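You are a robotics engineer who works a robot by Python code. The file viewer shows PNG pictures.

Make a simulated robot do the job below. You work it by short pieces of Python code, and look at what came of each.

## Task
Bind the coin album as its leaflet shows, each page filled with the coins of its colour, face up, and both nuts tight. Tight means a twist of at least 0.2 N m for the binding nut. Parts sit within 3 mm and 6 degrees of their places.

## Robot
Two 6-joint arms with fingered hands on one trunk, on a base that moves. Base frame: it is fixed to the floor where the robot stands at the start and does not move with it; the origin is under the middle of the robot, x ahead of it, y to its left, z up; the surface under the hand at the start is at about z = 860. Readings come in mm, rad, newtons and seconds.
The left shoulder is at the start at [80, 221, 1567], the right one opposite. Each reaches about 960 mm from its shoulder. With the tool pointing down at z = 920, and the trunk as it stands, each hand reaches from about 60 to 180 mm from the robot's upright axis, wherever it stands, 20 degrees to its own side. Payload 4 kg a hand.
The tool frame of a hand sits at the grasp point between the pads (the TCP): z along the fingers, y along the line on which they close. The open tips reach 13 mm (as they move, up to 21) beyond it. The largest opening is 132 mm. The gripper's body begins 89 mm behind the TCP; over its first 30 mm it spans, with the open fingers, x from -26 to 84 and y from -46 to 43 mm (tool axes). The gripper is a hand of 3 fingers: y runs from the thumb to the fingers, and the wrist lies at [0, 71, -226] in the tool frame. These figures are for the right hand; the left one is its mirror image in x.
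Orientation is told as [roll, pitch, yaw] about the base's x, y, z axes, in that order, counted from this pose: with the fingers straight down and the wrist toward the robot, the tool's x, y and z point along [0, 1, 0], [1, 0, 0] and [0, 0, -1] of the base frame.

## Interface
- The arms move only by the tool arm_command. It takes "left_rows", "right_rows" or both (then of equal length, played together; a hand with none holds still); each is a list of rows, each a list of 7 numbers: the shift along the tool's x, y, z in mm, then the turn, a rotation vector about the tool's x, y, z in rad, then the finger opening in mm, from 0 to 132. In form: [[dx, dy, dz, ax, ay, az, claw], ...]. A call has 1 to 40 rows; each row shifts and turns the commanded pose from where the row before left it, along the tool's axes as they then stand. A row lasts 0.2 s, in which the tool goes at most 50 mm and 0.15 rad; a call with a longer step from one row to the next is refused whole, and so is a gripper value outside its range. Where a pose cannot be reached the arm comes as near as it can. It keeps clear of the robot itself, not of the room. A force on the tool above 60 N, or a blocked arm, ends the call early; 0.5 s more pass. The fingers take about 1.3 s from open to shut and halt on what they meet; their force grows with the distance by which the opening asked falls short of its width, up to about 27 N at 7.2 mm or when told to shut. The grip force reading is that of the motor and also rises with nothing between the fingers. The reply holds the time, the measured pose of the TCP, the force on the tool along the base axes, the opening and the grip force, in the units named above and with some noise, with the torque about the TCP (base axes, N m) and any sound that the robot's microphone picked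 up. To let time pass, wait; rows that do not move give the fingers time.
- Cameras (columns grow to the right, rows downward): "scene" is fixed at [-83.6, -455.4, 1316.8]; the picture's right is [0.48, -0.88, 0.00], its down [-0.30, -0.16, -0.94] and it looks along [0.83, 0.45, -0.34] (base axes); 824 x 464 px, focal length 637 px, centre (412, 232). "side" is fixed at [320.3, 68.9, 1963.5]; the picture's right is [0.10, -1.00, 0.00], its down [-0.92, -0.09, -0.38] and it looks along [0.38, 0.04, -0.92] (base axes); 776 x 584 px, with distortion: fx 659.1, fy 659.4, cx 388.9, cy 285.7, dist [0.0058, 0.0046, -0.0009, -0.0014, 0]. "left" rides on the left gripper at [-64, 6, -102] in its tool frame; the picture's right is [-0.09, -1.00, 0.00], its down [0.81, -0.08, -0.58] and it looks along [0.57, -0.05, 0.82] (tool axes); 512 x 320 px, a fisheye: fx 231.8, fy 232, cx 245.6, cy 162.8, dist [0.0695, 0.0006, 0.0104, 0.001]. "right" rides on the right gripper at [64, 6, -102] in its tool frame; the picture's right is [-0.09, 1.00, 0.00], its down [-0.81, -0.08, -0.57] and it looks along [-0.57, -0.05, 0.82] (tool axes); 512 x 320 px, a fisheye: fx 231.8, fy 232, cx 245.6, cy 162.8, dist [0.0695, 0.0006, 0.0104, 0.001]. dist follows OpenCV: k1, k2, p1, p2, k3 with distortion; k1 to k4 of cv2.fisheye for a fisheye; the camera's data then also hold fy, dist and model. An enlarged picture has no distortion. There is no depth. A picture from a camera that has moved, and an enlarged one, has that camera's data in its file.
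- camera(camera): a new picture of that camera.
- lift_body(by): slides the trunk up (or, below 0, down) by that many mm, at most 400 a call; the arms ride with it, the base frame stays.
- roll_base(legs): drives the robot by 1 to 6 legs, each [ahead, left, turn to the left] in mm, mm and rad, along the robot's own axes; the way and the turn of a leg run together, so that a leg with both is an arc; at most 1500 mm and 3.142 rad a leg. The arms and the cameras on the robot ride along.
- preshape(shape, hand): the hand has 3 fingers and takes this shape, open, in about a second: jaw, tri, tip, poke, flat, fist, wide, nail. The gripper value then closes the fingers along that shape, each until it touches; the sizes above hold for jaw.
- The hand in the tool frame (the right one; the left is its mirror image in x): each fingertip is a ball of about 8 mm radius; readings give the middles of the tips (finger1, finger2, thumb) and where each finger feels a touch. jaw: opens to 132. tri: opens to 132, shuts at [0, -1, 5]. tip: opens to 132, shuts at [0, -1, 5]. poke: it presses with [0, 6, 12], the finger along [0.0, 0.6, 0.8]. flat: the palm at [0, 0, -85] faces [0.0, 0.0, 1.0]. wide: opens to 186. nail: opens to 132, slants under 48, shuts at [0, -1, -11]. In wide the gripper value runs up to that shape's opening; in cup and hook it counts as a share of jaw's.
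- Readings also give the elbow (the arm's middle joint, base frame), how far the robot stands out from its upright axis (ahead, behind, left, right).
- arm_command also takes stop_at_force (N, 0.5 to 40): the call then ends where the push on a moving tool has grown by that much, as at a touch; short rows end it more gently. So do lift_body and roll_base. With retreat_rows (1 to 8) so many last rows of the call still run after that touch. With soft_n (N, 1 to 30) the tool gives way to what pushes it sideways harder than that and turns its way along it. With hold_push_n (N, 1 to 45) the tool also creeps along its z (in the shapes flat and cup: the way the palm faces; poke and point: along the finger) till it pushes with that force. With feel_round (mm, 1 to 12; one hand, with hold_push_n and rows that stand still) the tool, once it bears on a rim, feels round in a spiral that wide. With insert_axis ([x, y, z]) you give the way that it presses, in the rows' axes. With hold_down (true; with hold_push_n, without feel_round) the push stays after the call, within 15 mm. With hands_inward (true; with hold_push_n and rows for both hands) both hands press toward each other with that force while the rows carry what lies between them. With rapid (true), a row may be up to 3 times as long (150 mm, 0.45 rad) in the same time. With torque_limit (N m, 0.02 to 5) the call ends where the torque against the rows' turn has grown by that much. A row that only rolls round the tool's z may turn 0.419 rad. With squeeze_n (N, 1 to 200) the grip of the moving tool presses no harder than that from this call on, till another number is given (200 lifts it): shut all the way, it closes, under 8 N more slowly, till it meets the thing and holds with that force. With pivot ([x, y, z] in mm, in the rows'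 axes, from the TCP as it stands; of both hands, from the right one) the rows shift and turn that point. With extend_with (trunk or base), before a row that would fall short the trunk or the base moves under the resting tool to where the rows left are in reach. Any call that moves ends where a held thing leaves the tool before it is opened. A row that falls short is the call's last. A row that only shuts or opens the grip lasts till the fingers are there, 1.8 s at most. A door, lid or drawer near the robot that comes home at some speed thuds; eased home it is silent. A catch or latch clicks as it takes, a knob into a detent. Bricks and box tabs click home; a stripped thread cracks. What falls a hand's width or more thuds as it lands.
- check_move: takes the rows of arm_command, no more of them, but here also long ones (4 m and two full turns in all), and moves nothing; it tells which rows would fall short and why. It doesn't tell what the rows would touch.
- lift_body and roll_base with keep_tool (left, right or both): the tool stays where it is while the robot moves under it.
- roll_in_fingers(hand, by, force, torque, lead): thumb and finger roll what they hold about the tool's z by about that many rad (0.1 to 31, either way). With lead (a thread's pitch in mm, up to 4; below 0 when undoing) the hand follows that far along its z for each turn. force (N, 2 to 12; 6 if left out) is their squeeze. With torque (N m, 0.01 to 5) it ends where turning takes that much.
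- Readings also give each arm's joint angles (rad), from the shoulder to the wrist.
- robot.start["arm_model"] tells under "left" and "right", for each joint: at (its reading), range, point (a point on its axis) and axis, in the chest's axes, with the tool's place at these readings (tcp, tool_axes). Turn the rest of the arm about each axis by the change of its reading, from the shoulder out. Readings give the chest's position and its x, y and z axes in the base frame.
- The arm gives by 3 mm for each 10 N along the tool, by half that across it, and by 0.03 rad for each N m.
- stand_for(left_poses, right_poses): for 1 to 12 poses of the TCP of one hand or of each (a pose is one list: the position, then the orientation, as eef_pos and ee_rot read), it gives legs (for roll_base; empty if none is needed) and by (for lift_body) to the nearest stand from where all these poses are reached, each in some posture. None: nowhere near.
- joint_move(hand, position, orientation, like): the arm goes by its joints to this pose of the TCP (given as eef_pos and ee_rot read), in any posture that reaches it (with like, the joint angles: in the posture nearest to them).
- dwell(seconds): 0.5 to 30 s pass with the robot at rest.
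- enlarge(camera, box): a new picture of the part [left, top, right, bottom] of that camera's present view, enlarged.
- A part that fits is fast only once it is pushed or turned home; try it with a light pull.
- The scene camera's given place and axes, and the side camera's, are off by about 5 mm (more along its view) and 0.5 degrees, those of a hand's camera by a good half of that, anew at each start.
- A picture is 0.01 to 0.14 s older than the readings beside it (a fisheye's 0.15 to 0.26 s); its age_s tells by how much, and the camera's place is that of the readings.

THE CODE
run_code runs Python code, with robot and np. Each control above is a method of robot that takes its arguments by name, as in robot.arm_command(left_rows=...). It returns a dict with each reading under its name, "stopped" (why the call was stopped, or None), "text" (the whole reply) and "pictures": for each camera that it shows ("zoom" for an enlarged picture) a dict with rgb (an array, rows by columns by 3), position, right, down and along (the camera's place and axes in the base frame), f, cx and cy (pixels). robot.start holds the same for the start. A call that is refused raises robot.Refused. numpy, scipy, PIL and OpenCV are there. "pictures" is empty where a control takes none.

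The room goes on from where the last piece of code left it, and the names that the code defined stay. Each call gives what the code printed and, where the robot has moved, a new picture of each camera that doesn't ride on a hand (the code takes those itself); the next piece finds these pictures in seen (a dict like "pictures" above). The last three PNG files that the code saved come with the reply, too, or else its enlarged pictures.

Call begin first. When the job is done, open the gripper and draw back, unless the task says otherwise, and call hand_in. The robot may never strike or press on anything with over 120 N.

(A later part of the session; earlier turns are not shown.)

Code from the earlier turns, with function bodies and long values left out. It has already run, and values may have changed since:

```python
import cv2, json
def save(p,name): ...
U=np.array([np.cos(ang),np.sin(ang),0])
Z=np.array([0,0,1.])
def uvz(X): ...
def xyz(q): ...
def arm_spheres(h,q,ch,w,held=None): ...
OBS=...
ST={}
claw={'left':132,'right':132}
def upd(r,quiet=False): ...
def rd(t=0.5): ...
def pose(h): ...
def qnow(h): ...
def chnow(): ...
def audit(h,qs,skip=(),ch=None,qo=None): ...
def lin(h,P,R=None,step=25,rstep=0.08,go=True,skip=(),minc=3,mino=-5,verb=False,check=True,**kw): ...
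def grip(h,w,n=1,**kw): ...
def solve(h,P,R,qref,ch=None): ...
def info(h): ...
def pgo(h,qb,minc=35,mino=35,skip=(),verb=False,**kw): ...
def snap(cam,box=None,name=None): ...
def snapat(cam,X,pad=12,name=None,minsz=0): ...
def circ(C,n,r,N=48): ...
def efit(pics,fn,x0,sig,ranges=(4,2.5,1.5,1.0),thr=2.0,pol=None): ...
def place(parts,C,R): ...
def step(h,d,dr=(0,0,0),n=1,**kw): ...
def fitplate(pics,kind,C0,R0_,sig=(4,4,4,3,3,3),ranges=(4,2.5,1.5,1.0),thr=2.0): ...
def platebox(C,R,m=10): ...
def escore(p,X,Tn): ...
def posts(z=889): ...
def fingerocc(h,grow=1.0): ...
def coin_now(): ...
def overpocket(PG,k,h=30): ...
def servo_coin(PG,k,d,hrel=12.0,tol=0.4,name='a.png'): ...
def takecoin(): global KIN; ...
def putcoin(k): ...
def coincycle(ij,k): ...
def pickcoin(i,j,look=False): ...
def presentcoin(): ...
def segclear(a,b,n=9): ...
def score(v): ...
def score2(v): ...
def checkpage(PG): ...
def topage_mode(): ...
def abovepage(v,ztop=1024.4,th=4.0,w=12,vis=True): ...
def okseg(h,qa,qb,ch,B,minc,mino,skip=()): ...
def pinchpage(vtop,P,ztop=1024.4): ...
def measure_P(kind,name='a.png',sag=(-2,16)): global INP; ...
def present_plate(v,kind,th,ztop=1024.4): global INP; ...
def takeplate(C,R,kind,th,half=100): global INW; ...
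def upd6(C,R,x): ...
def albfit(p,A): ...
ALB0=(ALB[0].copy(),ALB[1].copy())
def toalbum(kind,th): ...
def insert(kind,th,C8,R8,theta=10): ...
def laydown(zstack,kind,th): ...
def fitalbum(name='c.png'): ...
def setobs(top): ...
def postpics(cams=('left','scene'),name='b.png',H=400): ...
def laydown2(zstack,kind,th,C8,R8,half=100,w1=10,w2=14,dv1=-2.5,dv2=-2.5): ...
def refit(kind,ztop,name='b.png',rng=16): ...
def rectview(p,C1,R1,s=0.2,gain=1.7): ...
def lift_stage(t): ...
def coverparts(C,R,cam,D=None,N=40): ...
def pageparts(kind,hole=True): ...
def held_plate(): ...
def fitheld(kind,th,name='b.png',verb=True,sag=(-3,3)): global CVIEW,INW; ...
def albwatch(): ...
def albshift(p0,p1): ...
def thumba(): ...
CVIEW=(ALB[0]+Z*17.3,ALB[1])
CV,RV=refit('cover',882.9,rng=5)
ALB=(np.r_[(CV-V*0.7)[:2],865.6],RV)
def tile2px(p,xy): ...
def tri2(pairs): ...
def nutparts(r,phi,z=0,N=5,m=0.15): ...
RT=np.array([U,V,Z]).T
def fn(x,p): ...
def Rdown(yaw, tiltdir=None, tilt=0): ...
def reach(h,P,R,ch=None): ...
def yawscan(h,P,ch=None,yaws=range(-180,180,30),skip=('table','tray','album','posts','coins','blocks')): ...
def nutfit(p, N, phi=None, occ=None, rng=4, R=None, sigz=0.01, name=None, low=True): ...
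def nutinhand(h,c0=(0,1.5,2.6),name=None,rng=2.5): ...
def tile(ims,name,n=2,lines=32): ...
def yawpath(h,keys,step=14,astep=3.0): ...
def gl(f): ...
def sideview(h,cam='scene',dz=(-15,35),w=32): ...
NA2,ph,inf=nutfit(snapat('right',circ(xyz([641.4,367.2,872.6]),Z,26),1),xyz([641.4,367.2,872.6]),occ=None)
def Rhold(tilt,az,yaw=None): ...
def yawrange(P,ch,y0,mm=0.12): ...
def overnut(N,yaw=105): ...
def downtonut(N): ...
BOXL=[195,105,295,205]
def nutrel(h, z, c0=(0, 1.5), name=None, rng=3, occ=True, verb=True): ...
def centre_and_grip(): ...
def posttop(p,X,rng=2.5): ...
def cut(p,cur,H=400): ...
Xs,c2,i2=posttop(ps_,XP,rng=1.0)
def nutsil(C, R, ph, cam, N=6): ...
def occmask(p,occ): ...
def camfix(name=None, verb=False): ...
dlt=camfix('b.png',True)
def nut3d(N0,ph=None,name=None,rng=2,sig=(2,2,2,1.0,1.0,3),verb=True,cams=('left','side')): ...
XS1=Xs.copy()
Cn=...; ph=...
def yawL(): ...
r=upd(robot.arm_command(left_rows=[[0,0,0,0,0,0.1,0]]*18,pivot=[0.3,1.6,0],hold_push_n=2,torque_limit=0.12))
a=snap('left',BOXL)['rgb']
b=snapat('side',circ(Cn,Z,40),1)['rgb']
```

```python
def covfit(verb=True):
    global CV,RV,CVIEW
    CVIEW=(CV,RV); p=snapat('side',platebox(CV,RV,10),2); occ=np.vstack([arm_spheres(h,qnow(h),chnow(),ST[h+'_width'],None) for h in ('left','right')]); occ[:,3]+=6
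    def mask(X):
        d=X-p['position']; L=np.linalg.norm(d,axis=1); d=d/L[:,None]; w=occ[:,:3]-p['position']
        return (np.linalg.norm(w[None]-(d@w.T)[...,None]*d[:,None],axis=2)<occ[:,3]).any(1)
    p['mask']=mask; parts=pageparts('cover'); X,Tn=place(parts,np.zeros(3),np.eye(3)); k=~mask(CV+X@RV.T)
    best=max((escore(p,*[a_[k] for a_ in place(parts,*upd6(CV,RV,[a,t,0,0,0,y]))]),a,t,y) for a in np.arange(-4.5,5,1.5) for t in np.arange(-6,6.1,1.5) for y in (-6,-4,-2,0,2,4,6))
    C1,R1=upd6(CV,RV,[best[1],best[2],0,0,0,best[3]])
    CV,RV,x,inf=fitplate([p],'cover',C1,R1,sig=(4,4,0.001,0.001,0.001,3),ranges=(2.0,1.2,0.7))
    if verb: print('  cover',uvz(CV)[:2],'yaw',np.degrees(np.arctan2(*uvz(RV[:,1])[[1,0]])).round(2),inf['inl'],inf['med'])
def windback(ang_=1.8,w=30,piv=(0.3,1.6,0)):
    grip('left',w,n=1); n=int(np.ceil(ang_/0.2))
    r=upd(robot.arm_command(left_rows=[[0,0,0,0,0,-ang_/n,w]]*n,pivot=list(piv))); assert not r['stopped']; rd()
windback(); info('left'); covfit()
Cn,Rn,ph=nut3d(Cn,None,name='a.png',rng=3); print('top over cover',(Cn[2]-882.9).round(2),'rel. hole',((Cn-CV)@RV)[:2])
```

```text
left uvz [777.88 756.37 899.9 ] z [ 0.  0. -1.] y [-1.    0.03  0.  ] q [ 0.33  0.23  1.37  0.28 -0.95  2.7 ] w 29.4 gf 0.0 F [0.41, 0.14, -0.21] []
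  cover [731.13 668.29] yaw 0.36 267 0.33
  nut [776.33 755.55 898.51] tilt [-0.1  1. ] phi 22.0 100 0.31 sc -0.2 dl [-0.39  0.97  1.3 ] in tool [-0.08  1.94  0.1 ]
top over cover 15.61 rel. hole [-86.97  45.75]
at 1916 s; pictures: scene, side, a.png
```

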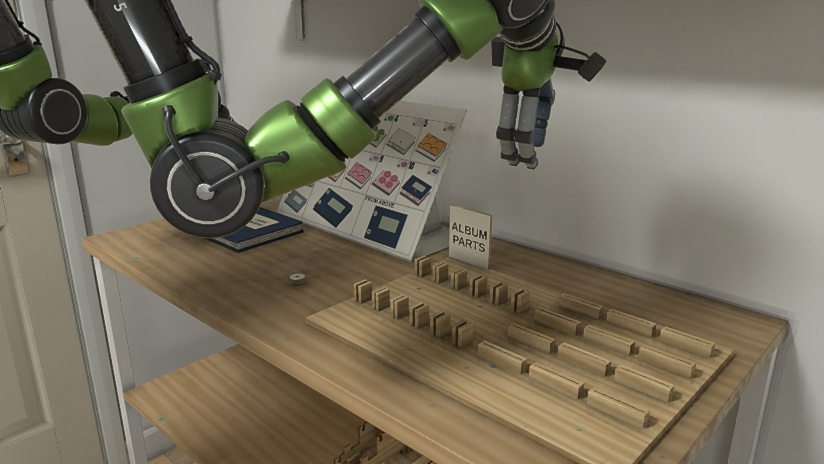

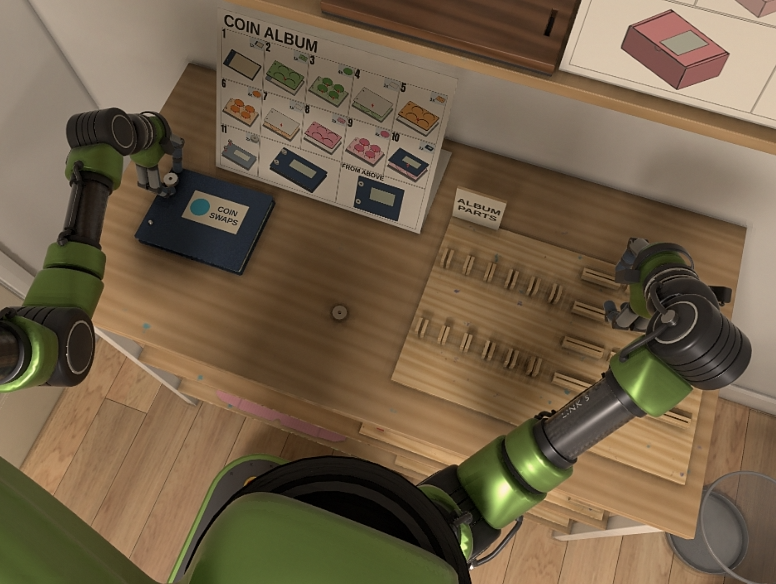

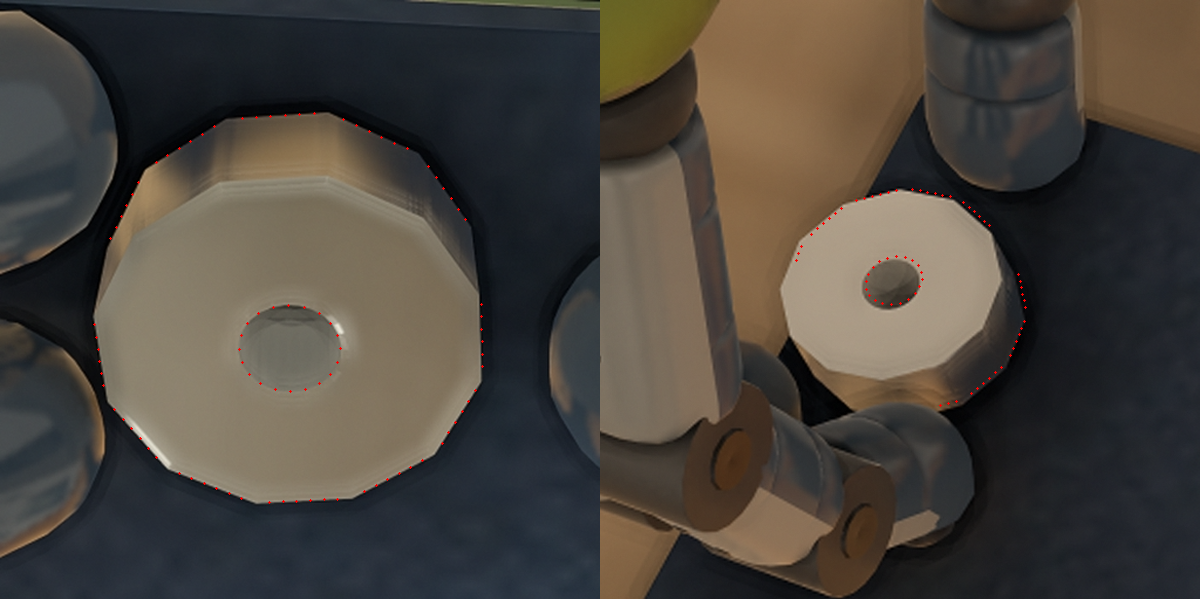

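```python
def sounds(r): return [l for l in r['text'].split('\n') if not (l.startswith('left_') or l.startswith('right_') or l.split(':')[0] in ('t','trunk travel left (down, up)','robot x, y, heading','stands out','chest position','chest axes'))]
def centre(Cn,gap=1.2,tol=0.5):
    # put the open hand round the nut, the nails gap mm over the cover
    for i in range(3):
        dl=camfix(); P,R=pose('left'); P=P-dl; G_=Cn-R@np.array([0.2,1.6,0]); G_[2]=882.9+14.7+gap; e=G_-P
        if np.abs(e[:2]).max()<tol and abs(e[2])<0.5: break
        step('left',e*0.7,n=2); rd()
    return e
def stroke(ang_=1.8,push=None,sq=5,tl=0.12,da=0.1):
    grip('left',0,n=1,squeeze_n=sq); rd(); t0_=np.array(ST['left_wrist_torque']); y0=yawL(); gf=ST['left_gripper_force']; F0=ST['left_mean force']
    kw=dict(hold_push_n=push) if push else {}
    r=upd(robot.arm_command(left_rows=[[0,0,0,0,0,da,0]]*int(round(ang_/da)),pivot=[0.2,1.6,0],torque_limit=tl,**kw)); rd()
    print('  stroke',round(y0,1),'->',round(yawL(),1),'gf',gf,ST['left_gripper_force'],'F',F0,ST['left_mean force'],'Tz',t0_[2],ST['left_wrist_torque'][2],r['stopped'] and r['stopped'][:90],sounds(r),ST.get('left_touch'))
    return r
def back_to(yaw=178,w=30):
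    grip('left',w,n=1); rd(); windback(np.radians(yaw-yawL()),w)
for k in range(3):
    centre(Cn,gap=2.0); r=stroke(push=2); back_to(); covfit()
    Cn,Rn,ph=nut3d(Cn,None,name='a.png',rng=3); print('top over cover',(Cn[2]-882.9).round(2))
    if r['stopped']: break
```

```text
stroke 178.1 -> 74.9 gf 3.6 5.4 F [0.34, 0.02, 0.01] [-0.38, -0.76, 0.8] Tz -0.02 -0.02 None ["left joints allow a turn about the tool's z of: [4.014, -1.92]"] [[-8.1, 11.8, 4.3], [7.7, 10.1, 5.4], [0.3, -9.6, 4.5]]
  cover [731.08 668.33] yaw 0.38 266 0.31
  nut [776.3  755.61 898.17] tilt [-0.  1.] phi 20.9 100 0.36 sc -0.3 dl [-0.55  0.83  2.04] in tool [-0.02  2.04 -1.1 ]
top over cover 15.27
  stroke 177.9 -> 74.9 gf 4.5 5.1 F [1.0, -0.05, -0.26] [0.57, -0.53, 1.88] Tz -0.03 0.04 None ["left joints allow a turn about the tool's z of: [4.014, -1.92]"] [[-6.8, 10.6, 5.9], [7.1, 10.8, 3.9], [0.0, -11.3, 4.0]]
  cover [730.99 668.33] yaw 0.41 265 0.32
  nut [776.14 755.57 898.06] tilt [-0.  1.] phi 21.2 100 0.33 sc -0.3 dl [-1.49  1.38  2.17] in tool [ 0.53  0.56 -1.32]
top over cover 15.16
  stroke 177.7 -> 74.6 gf 3.2 4.3 F [-0.09, -0.32, -0.13] [-0.31, 1.62, 2.16] Tz 0.03 0.02 None ["left joints allow a turn about the tool's z of: [4.014, -1.92]"] [[-7.2, 11.3, 5.3], [6.8, 11.3, 5.8], [0.5, -10.0, 4.8]]
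  cover [730.99 668.32] yaw 0.4 266 0.32
  nut [776.11 755.56 897.77] tilt [-0.1  0.9] phi 21.9 100 0.3 sc -0.3 dl [-1.02  0.85  2.37] in tool [ 0.23  1.6  -0.04]
top over cover 14.87
at 1962 s; pictures: scene, side, a.png
```

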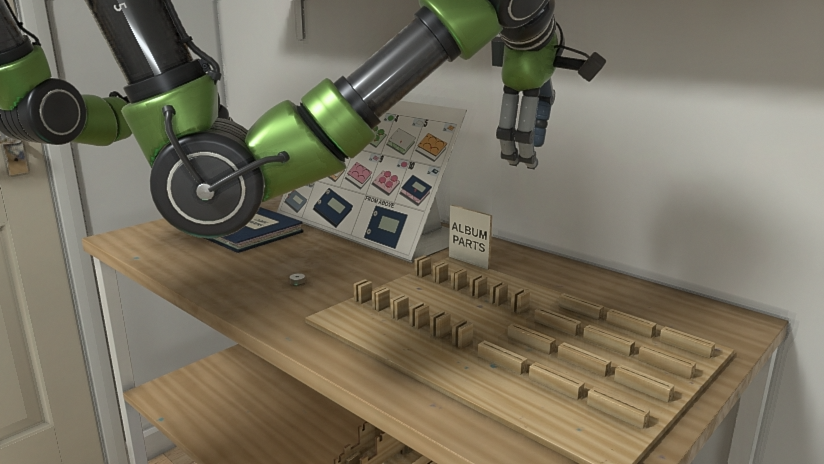

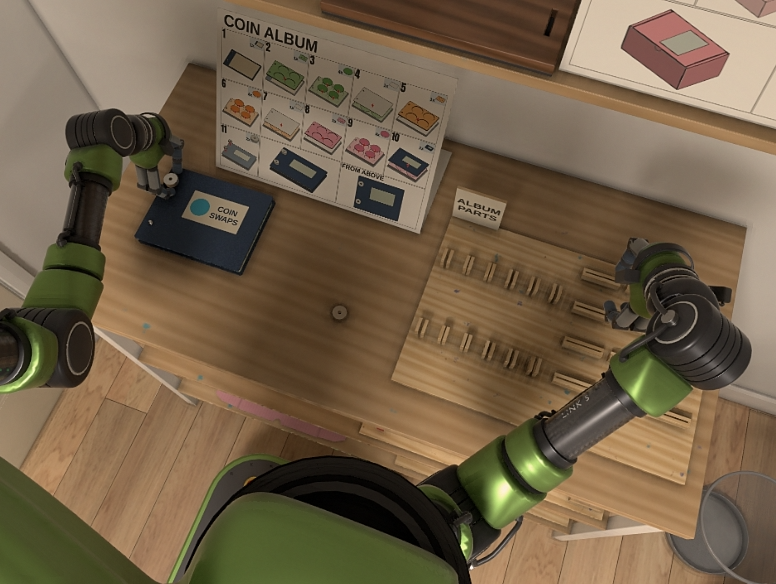

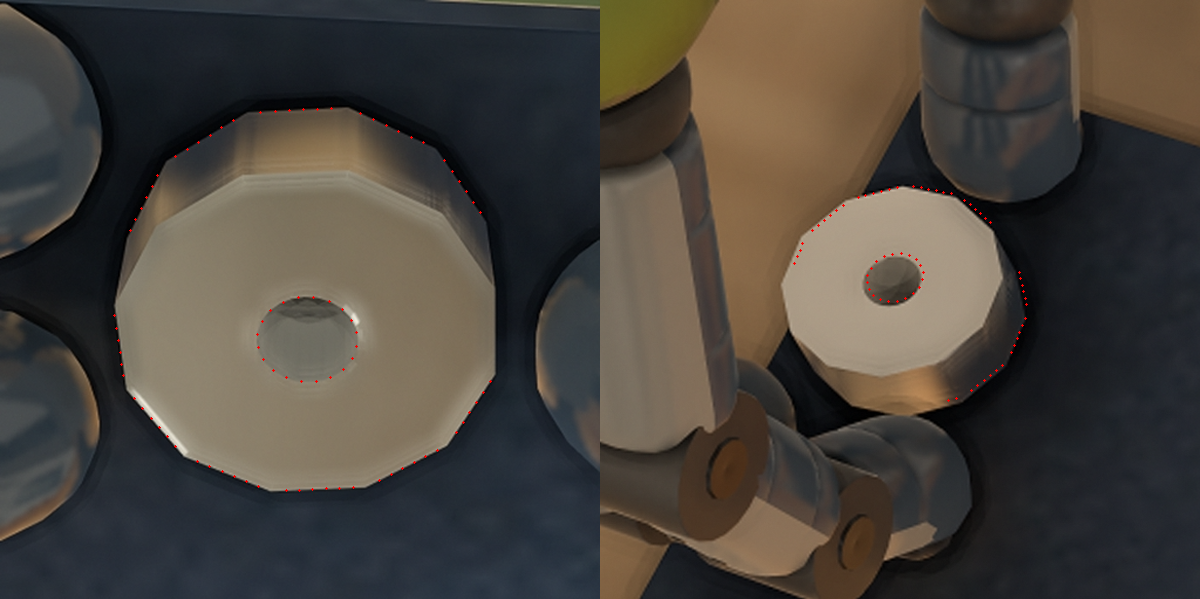

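```python
ch=chnow(); print(uvz(ch[0]))
for uv_ in [(715,600),(700,600),(690,590)]:
  for tilt in (0,8,15):
    for yw in (-90,-70):
      R_=Rhold(tilt,70,yw); qs=reach('right',xyz([*uv_,897]),R_,ch)
      if qs: a=audit('right',qs[:1],skip=('album','table','posts')); print(uv_,tilt,yw,np.round(qs[0],2),a)
```

```text
[ 185.85  391.54 1512.  ]
(715, 600) 0 -90 [-0.67  0.64  0.71 -2.49  0.98 -1.17] {'room': (79.8, 'leaf2', 4), 'other': (57.6, (0, 5)), 'body': 99.3, 'margin': 0.37, 'minJ6': 0.98}
(715, 600) 0 -70 [-0.65  0.79  0.43 -2.39  1.12 -1.58] {'room': (81.5, 'leaf2', 4), 'other': (56.3, (4, 5)), 'body': 123.6, 'margin': 0.4, 'minJ6': 1.12}
(715, 600) 8 -90 [-0.64  0.54  0.86 -2.36  0.96 -1.28] {'room': (84.9, 'leaf2', 4), 'other': (74.5, (0, 5)), 'body': 92.6, 'margin': 0.5, 'minJ6': 0.96}
(715, 600) 8 -70 [-0.62  0.64  0.68 -2.3   1.14 -1.64] {'room': (87.7, 'leaf2', 4), 'other': (67.3, (4, 5)), 'body': 106.2, 'margin': 0.56, 'minJ6': 1.14}
(715, 600) 15 -90 [-0.61  0.47  0.93 -2.23  0.92 -1.41] {'room': (88.7, 'leaf2', 4), 'other': (88.6, (16, 8)), 'body': 89.8, 'margin': 0.64, 'minJ6': 0.92}
(715, 600) 15 -70 [-0.6   0.56  0.79 -2.2   1.14 -1.74] {'room': (92.5, 'leaf0', 7), 'other': (77.8, (4, 5)), 'body': 100.2, 'margin': 0.66, 'minJ6': 1.14}
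(700, 600) 0 -90 [-0.69  0.58  0.81 -2.51  1.01 -1.13] {'room': (93.8, 'leaf1', 4), 'other': (65.1, (0, 5)), 'body': 91.2, 'margin': 0.35, 'minJ6': 1.01}
(700, 600) 0 -70 [-0.67  0.69  0.61 -2.41  1.17 -1.51] {'room': (95.2, 'leaf1', 4), 'other': (56.5, (4, 5)), 'body': 106.9, 'margin': 0.45, 'minJ6': 1.17}
(700, 600) 8 -90 [-0.66  0.49  0.94 -2.38  0.97 -1.24] {'room': (98.5, 'leaf1', 4), 'other': (81.7, (0, 5)), 'body': 87.0, 'margin': 0.48, 'minJ6': 0.97}
(700, 600) 8 -70 [-0.64  0.58  0.79 -2.32  1.16 -1.59] {'room': (101.8, 'leaf2', 4), 'other': (68.1, (4, 5)), 'body': 97.1, 'margin': 0.55, 'minJ6': 1.16}
(700, 600) 15 -90 [-0.63  0.42  1.   -2.25  0.93 -1.37] {'room': (101.8, 'leaf1', 4), 'other': (92.1, (16, 8)), 'body': 85.5, 'margin': 0.62, 'minJ6': 0.93}
(700, 600) 15 -70 [-0.61  0.5   0.88 -2.21  1.15 -1.7 ] {'room': (106.8, 'leaf1', 4), 'other': (79.1, (4, 5)), 'body': 93.2, 'margin': 0.65, 'minJ6': 1.15}
(690, 590) 0 -90 [-0.68  0.52  0.91 -2.52  1.04 -1.1 ] {'room': (101.9, 'leaf1', 4), 'other': (78.8, (0, 5)), 'body': 86.6, 'margin': 0.34, 'minJ6': 1.04}
(690, 590) 0 -70 [-0.66  0.62  0.75 -2.43  1.22 -1.46] {'room': (103.4, 'leaf1', 4), 'other': (67.0, (4, 5)), 'body': 97.9, 'margin': 0.43, 'minJ6': 1.22}
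(690, 590) 8 -90 [-0.65  0.43  1.02 -2.4   0.99 -1.21] {'room': (106.7, 'leaf1', 4), 'other': (95.3, (0, 5)), 'body': 84.2, 'margin': 0.47, 'minJ6': 0.99}
(690, 590) 8 -70 [-0.63  0.52  0.89 -2.33  1.2  -1.56] {'room': (109.9, 'leaf1', 4), 'other': (79.1, (4, 5)), 'body': 91.8, 'margin': 0.53, 'minJ6': 1.2}
(690, 590) 15 -90 [-0.63  0.37  1.07 -2.26  0.95 -1.35] {'room': (110.1, 'leaf1', 4), 'other': (104.7, (16, 8)), 'body': 83.4, 'margin': 0.6, 'minJ6': 0.95}
(690, 590) 15 -70 [-0.61  0.45  0.96 -2.22  1.17 -1.67] {'room': (115.0, 'leaf1', 4), 'other': (90.5, (4, 5)), 'body': 89.2, 'margin': 0.64, 'minJ6': 1.17}
at 1962 s; pictures: none, as the robot has not moved
```

```python
RH=Rhold(6,70,-90); PH=xyz([705,604,882.9+17]); grip('right',18,squeeze_n=200)
QH=solve('right',PH+Z*70,RH,[-0.66,0.49,1.1,-2.38,1.1,-1.2]); pgo('right',QH,minc=25,verb=True)
lin('right',PH+Z*8,RH,skip=('album','posts'),mino=30); rd()
r=step('right',-Z*14,n=10,stop_at_force=2); rd(); info('right')
def holddown(f=8):
    r=upd(robot.arm_command(right_rows=[[0,0,0,0,0,0,claw['right']]]*6,hold_push_n=f,hold_down=True)); print(sounds(r)); rd(); info('right'); print(ST['right_mean force'])
holddown(); covfit(); info('left')
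```

```text
jgo right 28 {'room': (37.2, 'shelf', 3), 'other': (66.5, (16, 5)), 'body': 86.6, 'margin': 0.37, 'minJ6': 1.15}
STOPPED: stopped in row 8 (right hand): the force on the tool changed by as much as was asked; the commanded pose now lies on the row's line, as far along as the tool got
right uvz [704.97 603.94 899.7 ] z [ 0.04  0.09 -1.  ] y [ 0.   -1.   -0.09] q [-0.67  0.51  0.92 -2.43  0.99 -1.19] w 17.7 gf 0.1 F [-0.08, -0.63, 1.91] [('right_touch', [None, [-16.0, 16.2, 13.8], None])]
["right joints allow a turn about the tool's z of: [0.524, -0.698]"]
right uvz [704.49 603.4  898.5 ] z [ 0.03  0.09 -1.  ] y [ 0.   -1.   -0.09] q [-0.67  0.52  0.91 -2.43  0.99 -1.19] w 17.2 gf 0.1 F [-0.88, -1.59, 7.95] [('right_touch', [None, [-16.3, 14.9, 13.8], None])]
[-0.88, -1.59, 7.95]
  cover [730.85 668.58] yaw 0.29 70 0.11
left uvz [776.27 758.23 899.5 ] z [-0. -0. -1.] y [-1.    0.04  0.  ] q [ 0.33  0.23  1.37  0.29 -0.95  2.69] w 30.0 gf 0.0 F [0.2, 0.21, -0.09] []
at 1976 s; pictures: scene, side, 2208_zoom.png
```

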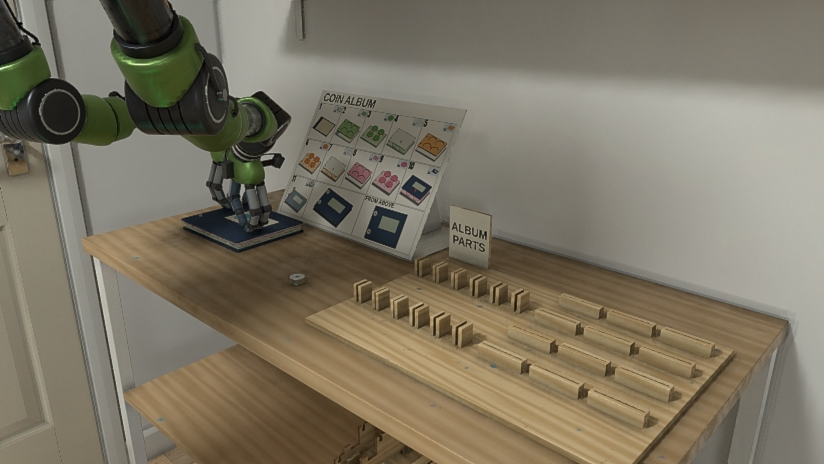

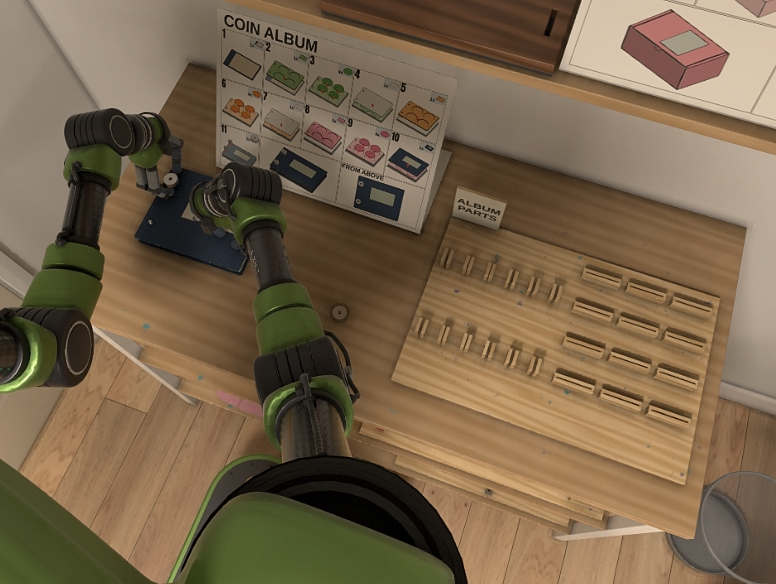

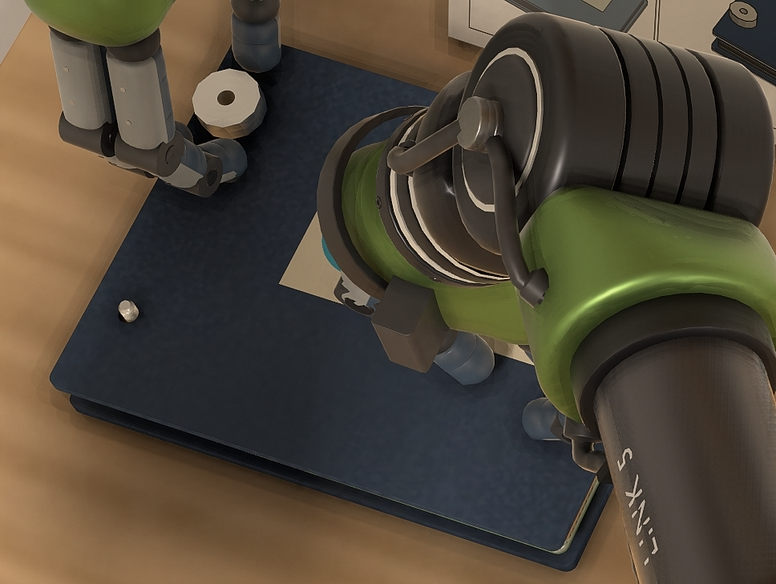

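```python
for k in range(5):
    centre(Cn,gap=1.0); r=stroke(sq=10,tl=0.10); 
    if r['stopped']: break
    back_to(); Cn,Rn,ph=nut3d(Cn,None,name='a.png',rng=2); print('top over cover',(Cn[2]-882.9).round(2),'hold',ST['right_mean force'])
```

```text
stroke 177.9 -> 74.9 gf 10.0 9.7 F [-0.14, 0.24, -0.33] [0.03, 0.16, 0.26] Tz -0.04 -0.01 None ["left joints allow a turn about the tool's z of: [4.014, -1.92]"] [[-7.4, 10.6, 4.2], [9.3, 11.5, 4.8], [0.1, -10.8, 3.0]]
  nut [775.82 755.84 897.85] tilt [-0.5  0.6] phi 17.2 121 0.45 sc -0.3 dl [-0.42  1.19  1.52] in tool [-0.01  0.89  1.42]
top over cover 14.95 hold [-0.48, -0.59, 8.6]
  stroke 177.8 -> 75.0 gf 7.2 10.5 F [0.84, -0.55, -0.29] [-0.04, 0.02, 0.15] Tz -0.01 0.0 None ["left joints allow a turn about the tool's z of: [4.014, -1.92]"] [[-7.1, 12.8, 4.9], [7.7, 11.0, 5.1], [-0.9, -10.4, 3.5]]
  nut [775.93 755.92 897.39] tilt [0.1 1. ] phi 15.8 113 0.38 sc -0.6 dl [0.26 0.96 1.88] in tool [-0.48 -0.16  0.03]
top over cover 14.49 hold [0.28, 0.64, 7.59]
  stroke 177.7 -> 74.8 gf 10.0 10.4 F [0.95, -1.22, -0.12] [-1.05, -1.27, 0.23] Tz 0.01 0.01 None ["left joints allow a turn about the tool's z of: [4.014, -1.92]"] [[-6.6, 11.7, 5.5], [8.0, 11.0, 4.5], [-0.8, -10.9, 3.2]]
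  nut [775.92 756.2  897.32] tilt [-0.4  0.6] phi 13.0 112 0.43 sc -0.5 dl [-0.26  0.92  1.03] in tool [0.4  2.04 2.25]
top over cover 14.42 hold [0.06, 0.17, 7.26]
  stroke 177.9 -> 75.1 gf 9.7 9.9 F [1.41, -0.42, -0.16] [-1.27, -0.58, -0.52] Tz 0.0 0.01 None ["left joints allow a turn about the tool's z of: [4.014, -1.92]"] [[-8.3, 12.9, 5.3], [8.2, 10.1, 4.3], [-0.6, -11.4, 4.4]]
  nut [775.98 756.24 897.14] tilt [-0.2  0.8] phi 10.8 113 0.46 sc -0.6 dl [-0.72  1.46  1.27] in tool [0.03 1.67 1.29]
top over cover 14.24 hold [0.09, 0.22, 8.72]
  stroke 177.8 -> 74.9 gf 10.1 10.3 F [2.9, 0.71, 0.29] [-0.67, -1.73, 0.52] Tz 0.02 0.06 None ["left joints allow a turn about the tool's z of: [4.014, -1.92]"] [[-7.9, 10.7, 5.4], [8.7, 12.4, 5.2], [0.9, -10.8, 3.5]]
  nut [775.81 756.45 897.2 ] tilt [0.  0.9] phi 29.3 92 0.24 sc -0.8 dl [-1.16  1.28  1.77] in tool [-1.11  2.63  0.91]
top over cover 14.3 hold [0.03, 0.39, 7.61]
at 2052 s; pictures: scene, side, a.png
```

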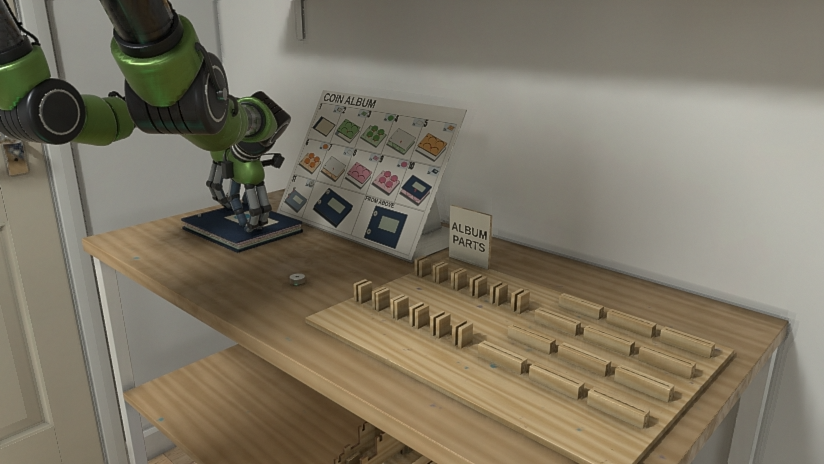

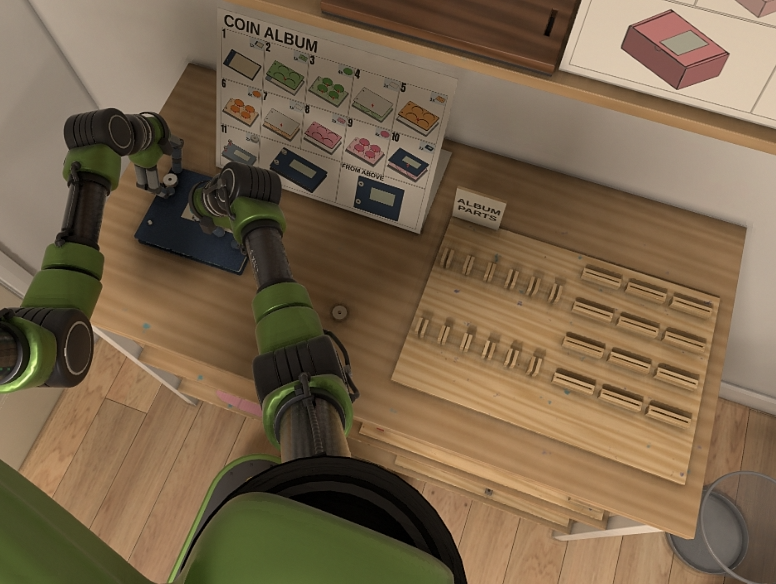

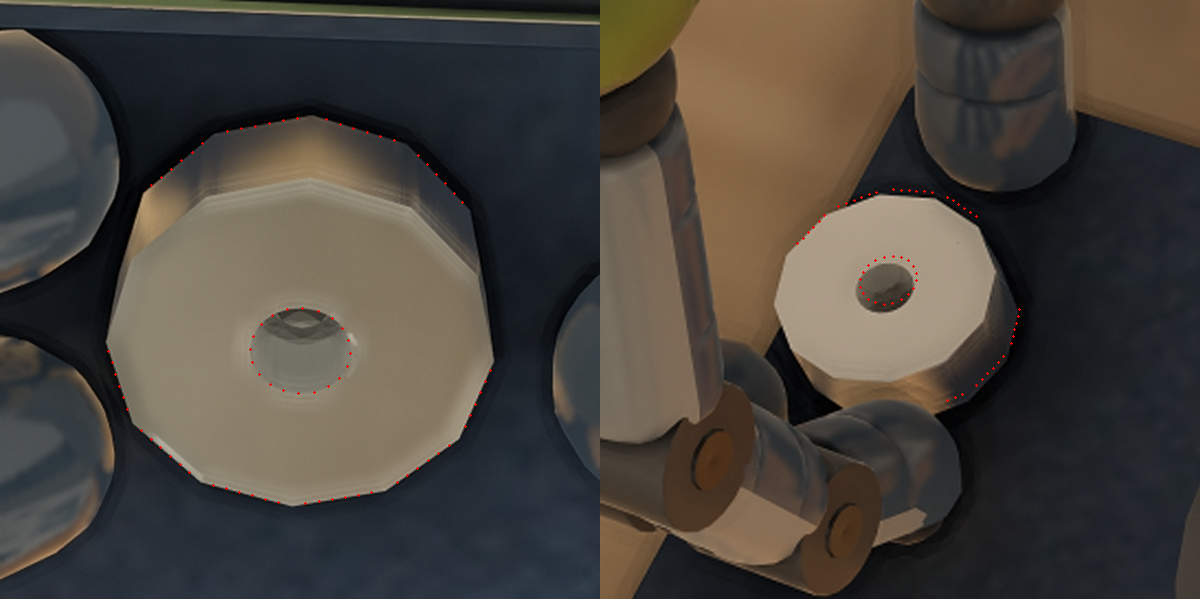

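```python
for k in range(6):
    centre(Cn,gap=0.8); r=stroke(sq=12,tl=0.10); 
    if r['stopped']: break
    back_to(); Cn,Rn,ph=nut3d(Cn-Z*0.4,None,name='a.png',rng=2); print('top over cover',(Cn[2]-882.9).round(2),'hold',ST['right_mean force'])
save(snap('left',BOXL)['rgb'],'b.png')
```

```text
stroke 177.4 -> 74.6 gf 11.8 11.9 F [1.68, 0.31, 0.08] [-1.66, -1.49, 0.17] Tz 0.07 0.0 None ["left joints allow a turn about the tool's z of: [4.014, -1.92]"] [[-8.1, 11.0, 5.5], [6.9, 13.6, 5.2], [0.9, -10.1, 3.8]]
  nut [775.83 756.44 896.68] tilt [0.  1.1] phi 15.3 95 0.41 sc -0.8 dl [-1.79  2.03  1.23] in tool [0.48 2.99 0.98]
top over cover 13.78 hold [0.21, -0.24, 8.7]
  stroke 177.8 -> 74.8 gf 10.4 8.6 F [1.18, 0.17, 0.0] [-1.54, -1.76, -0.05] Tz 0.0 -0.02 None ["left joints allow a turn about the tool's z of: [4.014, -1.92]"] [[-6.8, 11.6, 6.3], [7.9, 12.1, 5.2], [0.1, -10.1, 4.5]]
  nut [775.59 756.55 896.23] tilt [0.2 1.1] phi 5.6 101 0.37 sc -0.6 dl [-1.67  1.44  1.84] in tool [-0.23  2.71  3.32]
top over cover 13.33 hold [-0.21, 0.39, 7.83]
  stroke 178.1 -> 75.1 gf 9.2 11.8 F [-0.55, -1.03, -0.9] [-1.92, -0.54, 0.17] Tz -0.04 0.06 None ["left joints allow a turn about the tool's z of: [4.014, -1.92]"] [[-6.4, 11.0, 5.3], [7.9, 11.1, 4.9], [-0.1, -9.7, 5.3]]
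  nut [775.9  756.55 896.25] tilt [-0.3  0.9] phi 31.0 99 0.35 sc -0.7 dl [-0.43  1.67  2.16] in tool [-0.28  0.89  3.29]
top over cover 13.35 hold [0.47, 0.91, 7.65]
  stroke 177.5 -> 74.7 gf 12.4 11.9 F [-0.91, -2.67, 0.14] [-1.37, -0.79, -0.15] Tz -0.01 0.04 None ["left joints allow a turn about the tool's z of: [4.014, -1.92]"] [[-6.7, 11.7, 5.0], [8.3, 10.1, 5.1], [-1.0, -11.1, 4.3]]
  nut [775.95 756.79 896.11] tilt [0. 1.] phi 28.2 97 0.32 sc -1.2 dl [-0.21  1.18  2.12] in tool [-1.32  1.83  1.75]
top over cover 13.21 hold [0.64, 0.69, 7.19]
  stroke 178.0 -> 74.7 gf 8.9 12.3 F [1.04, -0.08, 0.67] [3.8, 4.63, 9.25] Tz 0.04 0.04 None ["left joints allow a turn about the tool's z of: [4.014, -1.92]"] [[-7.3, 3.8, 9.0], None, None]
  nut [773.29 759.53 895.87] tilt [0.4 0.1] phi 9.1 20 0.63 sc 2.8 dl [-0.54  1.04  0.7 ] in tool [-1.3   5.4   3.34]
top over cover 12.97 hold [-1.03, -1.47, 7.8]
  stroke 178.4 -> 75.3 gf 11.9 12.1 F [-7.75, -0.99, 9.39] [-0.19, -0.73, 0.51] Tz 0.15 -0.05 None ["left joints allow a turn about the tool's z of: [4.014, -1.92]"] None
  nut [774.76 761.18 897.38] tilt [0.1 0. ] phi 10.8 21 0.62 sc 7.7 dl [ 1.3  -0.61 -0.08] in tool [-2.23 -1.1   1.18]
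top over cover 14.48 hold [0.46, 0.7, 7.87]
at 2144 s; pictures: scene, side, a.png, b.png
```

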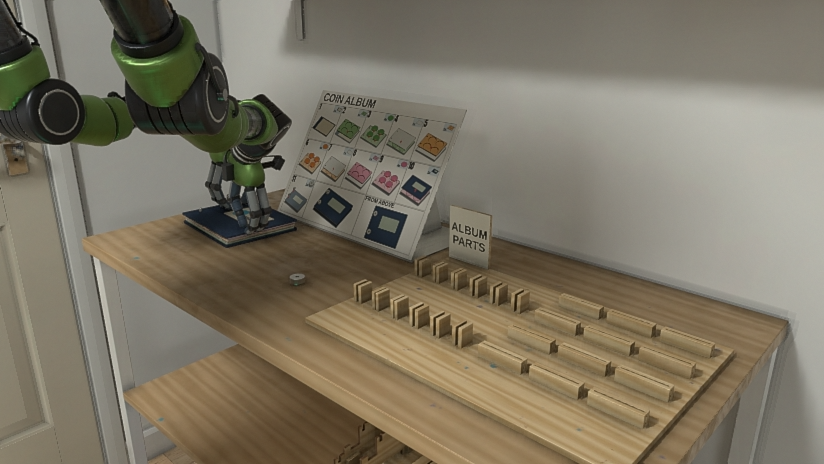

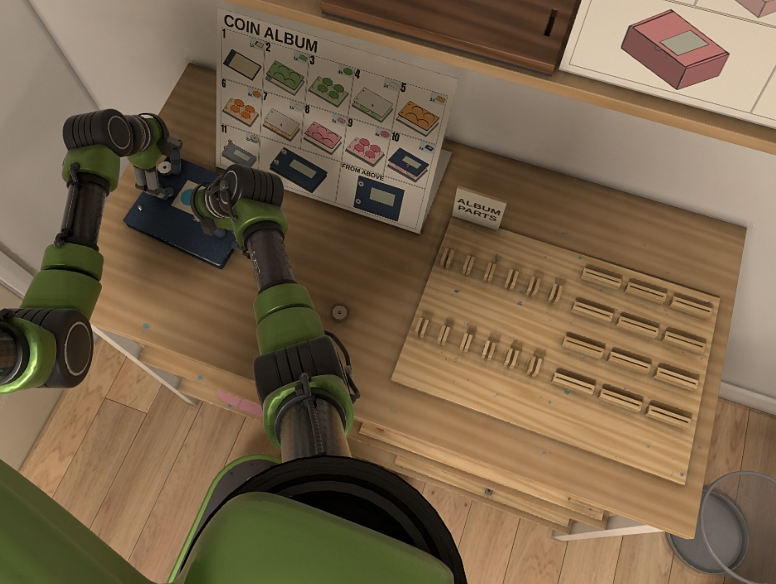

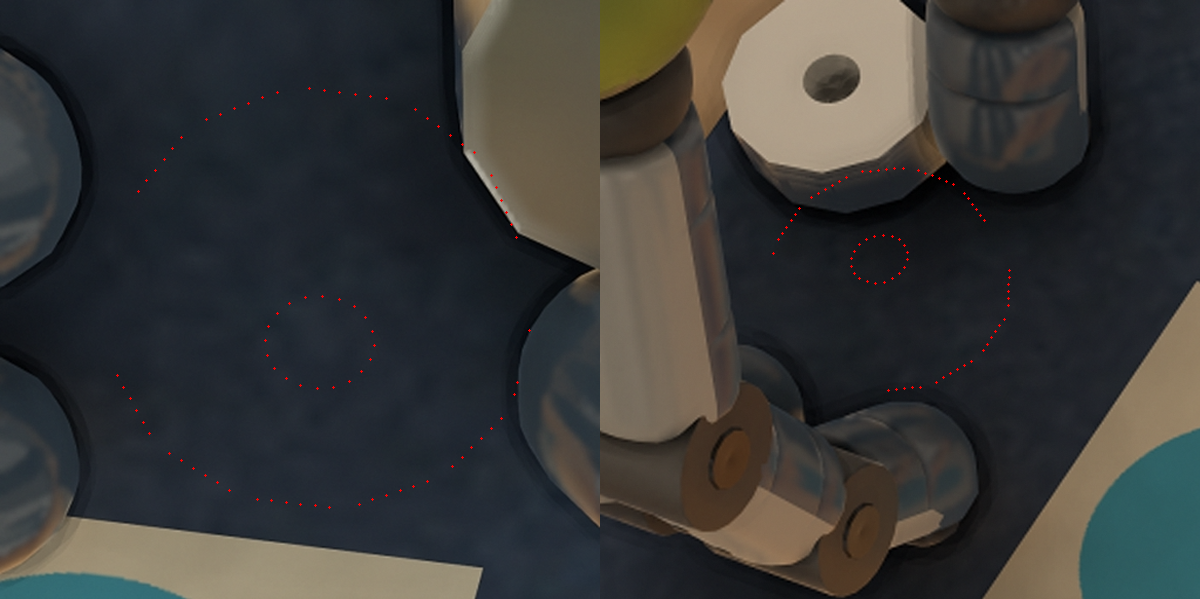

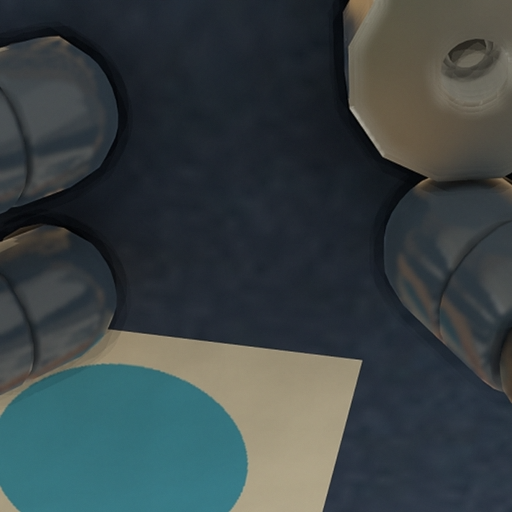

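```python
step('left',Z*40,n=4); step('right',Z*50,n=4); rd(); info('left'); info('right')
P,R=pose('right'); lin('right',P+xyz([-20,-170,40])); P,R=pose('left'); lin('left',P+xyz([0,20,70])); rd()
p=snapat('side',platebox(CV+xyz([12,15,0]),RV,30),2); save(cv2.resize(p['rgb'],None,fx=1.4,fy=1.4),'a.png')
p2=snapat('scene',platebox(CV+xyz([12,15,0]),RV,25),2); save(cv2.resize(p2['rgb'],None,fx=1.6,fy=1.6),'b.png')
parts=pageparts('cover')
best=max((escore(p,*place(parts,*upd6(CV,RV,[a,t,0,0,0,y]))),a,t,y) for a in np.arange(-30,1,2.0) for t in np.arange(-6,24,2.0) for y in np.arange(-20,5,2.0)); print(best)
CV,RV=upd6(CV,RV,[best[1],best[2],0,0,0,best[3]]); covfit(); print('from start',uvz(CV-ALB0[0])[:2])
```

```text
left uvz [775.18 758.88 938.5 ] z [-0.   -0.01 -1.  ] y [-1.    0.04  0.  ] q [ 0.33  0.22  1.5   0.27 -1.07  2.73] w 29.7 gf 0.1 F [-0.15, 0.14, -0.08] []
right uvz [705.74 604.55 942.  ] z [ 0.04  0.1  -0.99] y [ 0.  -1.  -0.1] q [-0.67  0.48  1.09 -2.48  1.09 -1.08] w 17.9 gf 0.1 F [0.11, -0.27, 0.17] []
(np.float64(2.772197470727933), np.float64(-26.0), np.float64(12.0), np.float64(-8.0))
  cover [742.31 694.38] yaw -4.81 272 0.28
from start [10.93 51.2 ]
at 2151 s; pictures: scene, side, a.png, b.png
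```

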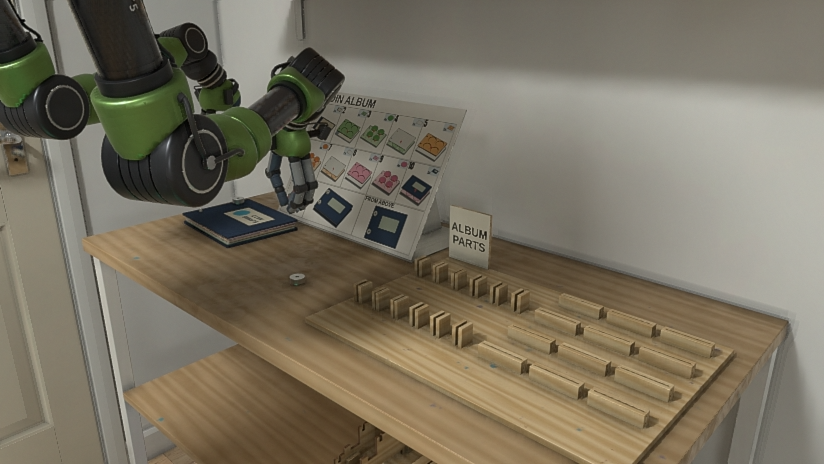

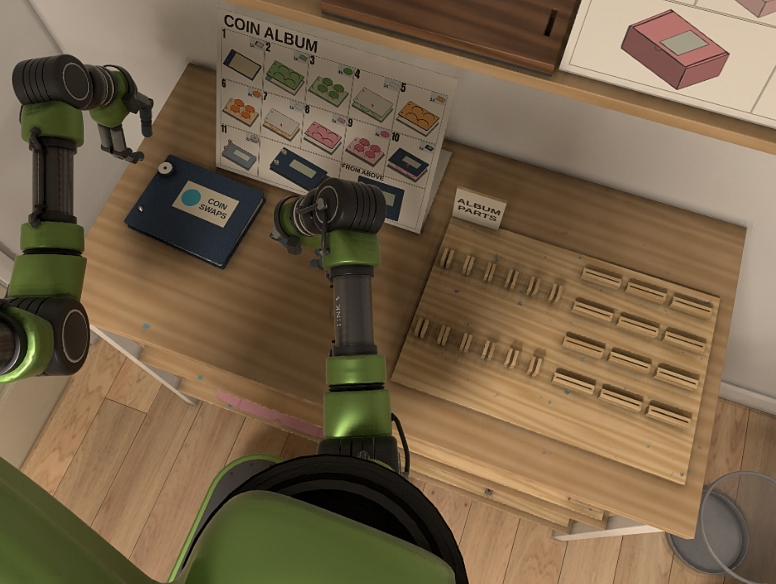

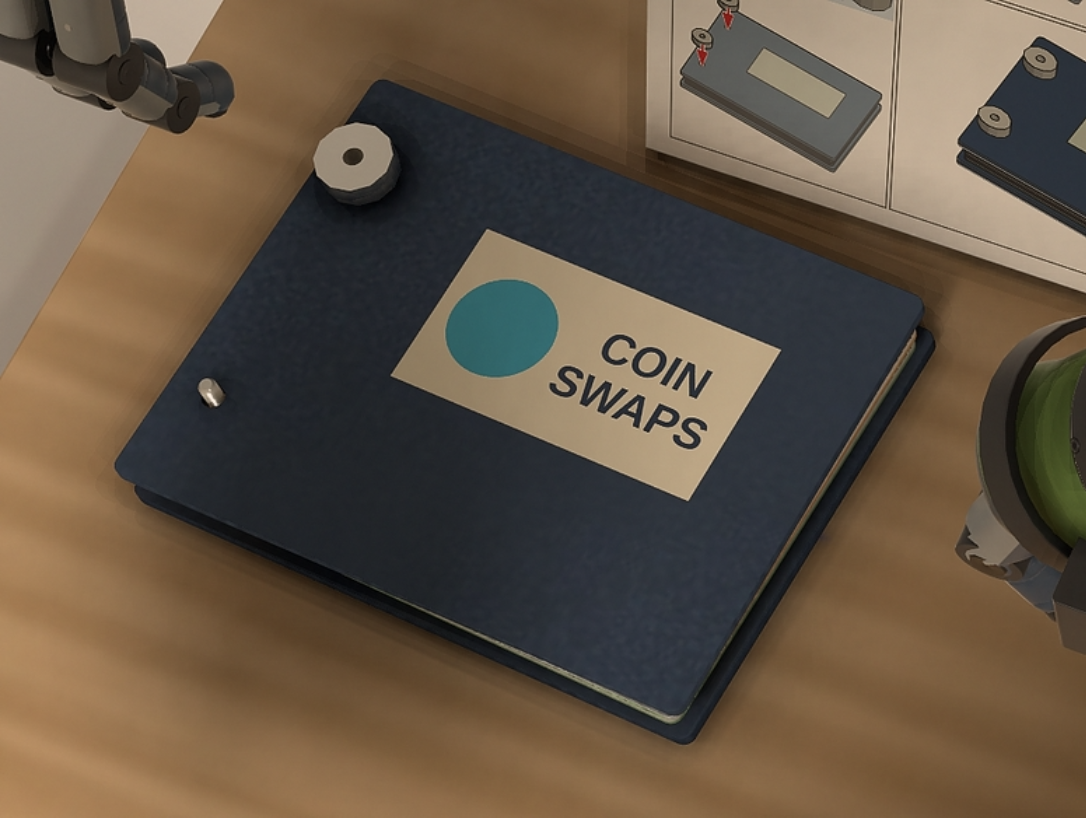

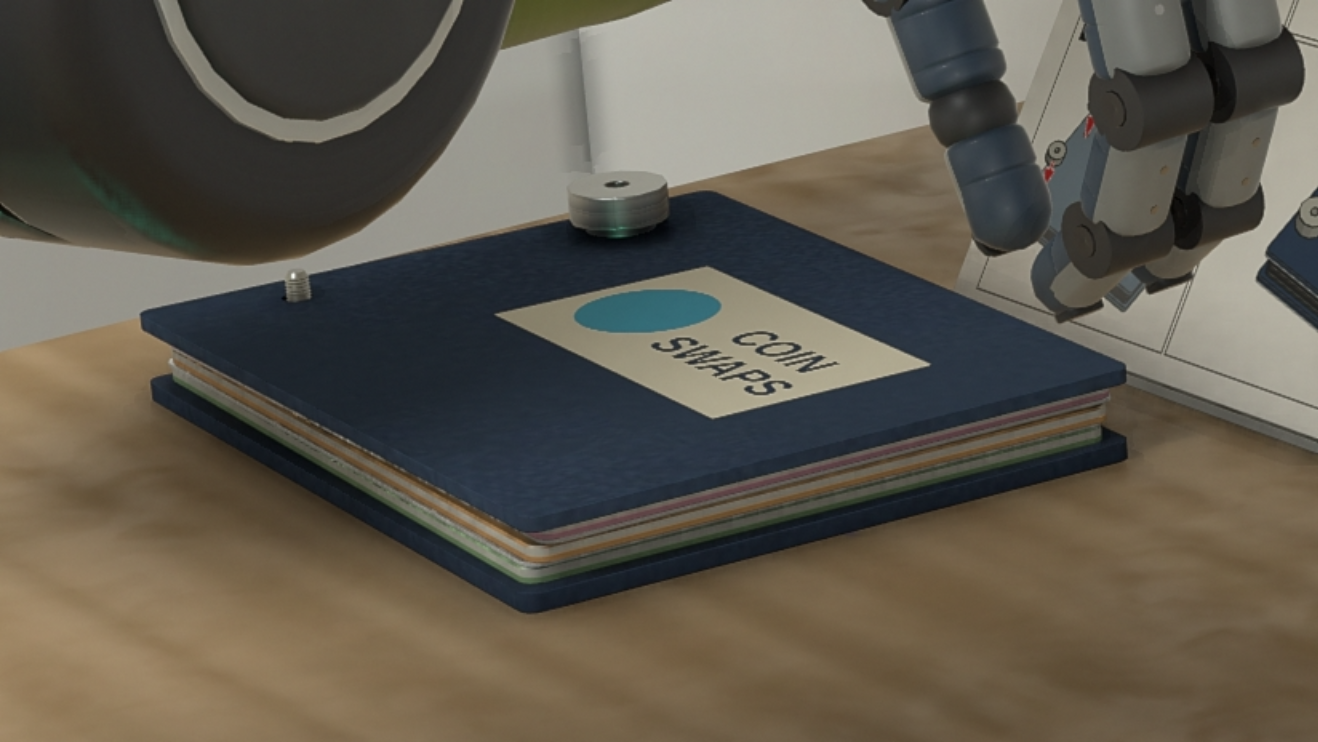

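```python
def albyaw(R=None): return np.degrees(np.arctan2(*uvz((RV if R is None else R)[:,1])[[1,0]]))
def syncalb():
    global ALB
    ALB=(np.r_[(CV+RV[:,0]*0.7)[:2],865.6],RV); setobs(882.9)
syncalb(); OBS['posts'][1][2]=897
pn=snapat('scene',circ(posts(890)[1],Z,22),1); pa=snapat('scene',circ(NA2-Z*5,Z,22),1); save(np.vstack([pn['rgb'],pa['rgb']]),'c.png')
grip('left',120,squeeze_n=200); Pc=CV+RV[:,0]*15; RD=Rdown(100+albyaw())
lin('left',np.r_[Pc[:2],882.9+60],RD,skip=('posts',)); lin('left',np.r_[Pc[:2],882.9+20],RD,skip=('posts','album')); rd()
r=step('left',-Z*12,n=10,stop_at_force=2); rd(); info('left'); print(ST['left_fingertips'])
r=upd(robot.arm_command(left_rows=[[0,0,0,0,0,0,120]]*6,hold_push_n=10)); rd(); info('left')
save(snap('left')['rgb'],'a.png')
```

```text
left uvz [741.2  677.98 895.  ] z [ 0.01  0.   -1.  ] y [-0.09  1.    0.  ] q [ 0.29  0.29  1.26  0.69 -1.68  1.41] w 118.6 gf 0.0 F [-0.75, 0.03, 11.16] []
[[-12.3, 68.9, 5.0], [11.9, 69.2, 4.8], [0.1, -69.0, 3.8]]
left uvz [741.25 677.79 895.1 ] z [ 0.01  0.   -1.  ] y [-0.09  1.    0.  ] q [ 0.29  0.29  1.26  0.69 -1.68  1.41] w 118.7 gf 0.0 F [-0.6, 0.31, 9.56] [('left_touch', [[-12.3, 73.5, 12.1], [11.7, 73.8, 12.3], None])]
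at 2164 s; pictures: scene, side, c.png, a.png
```

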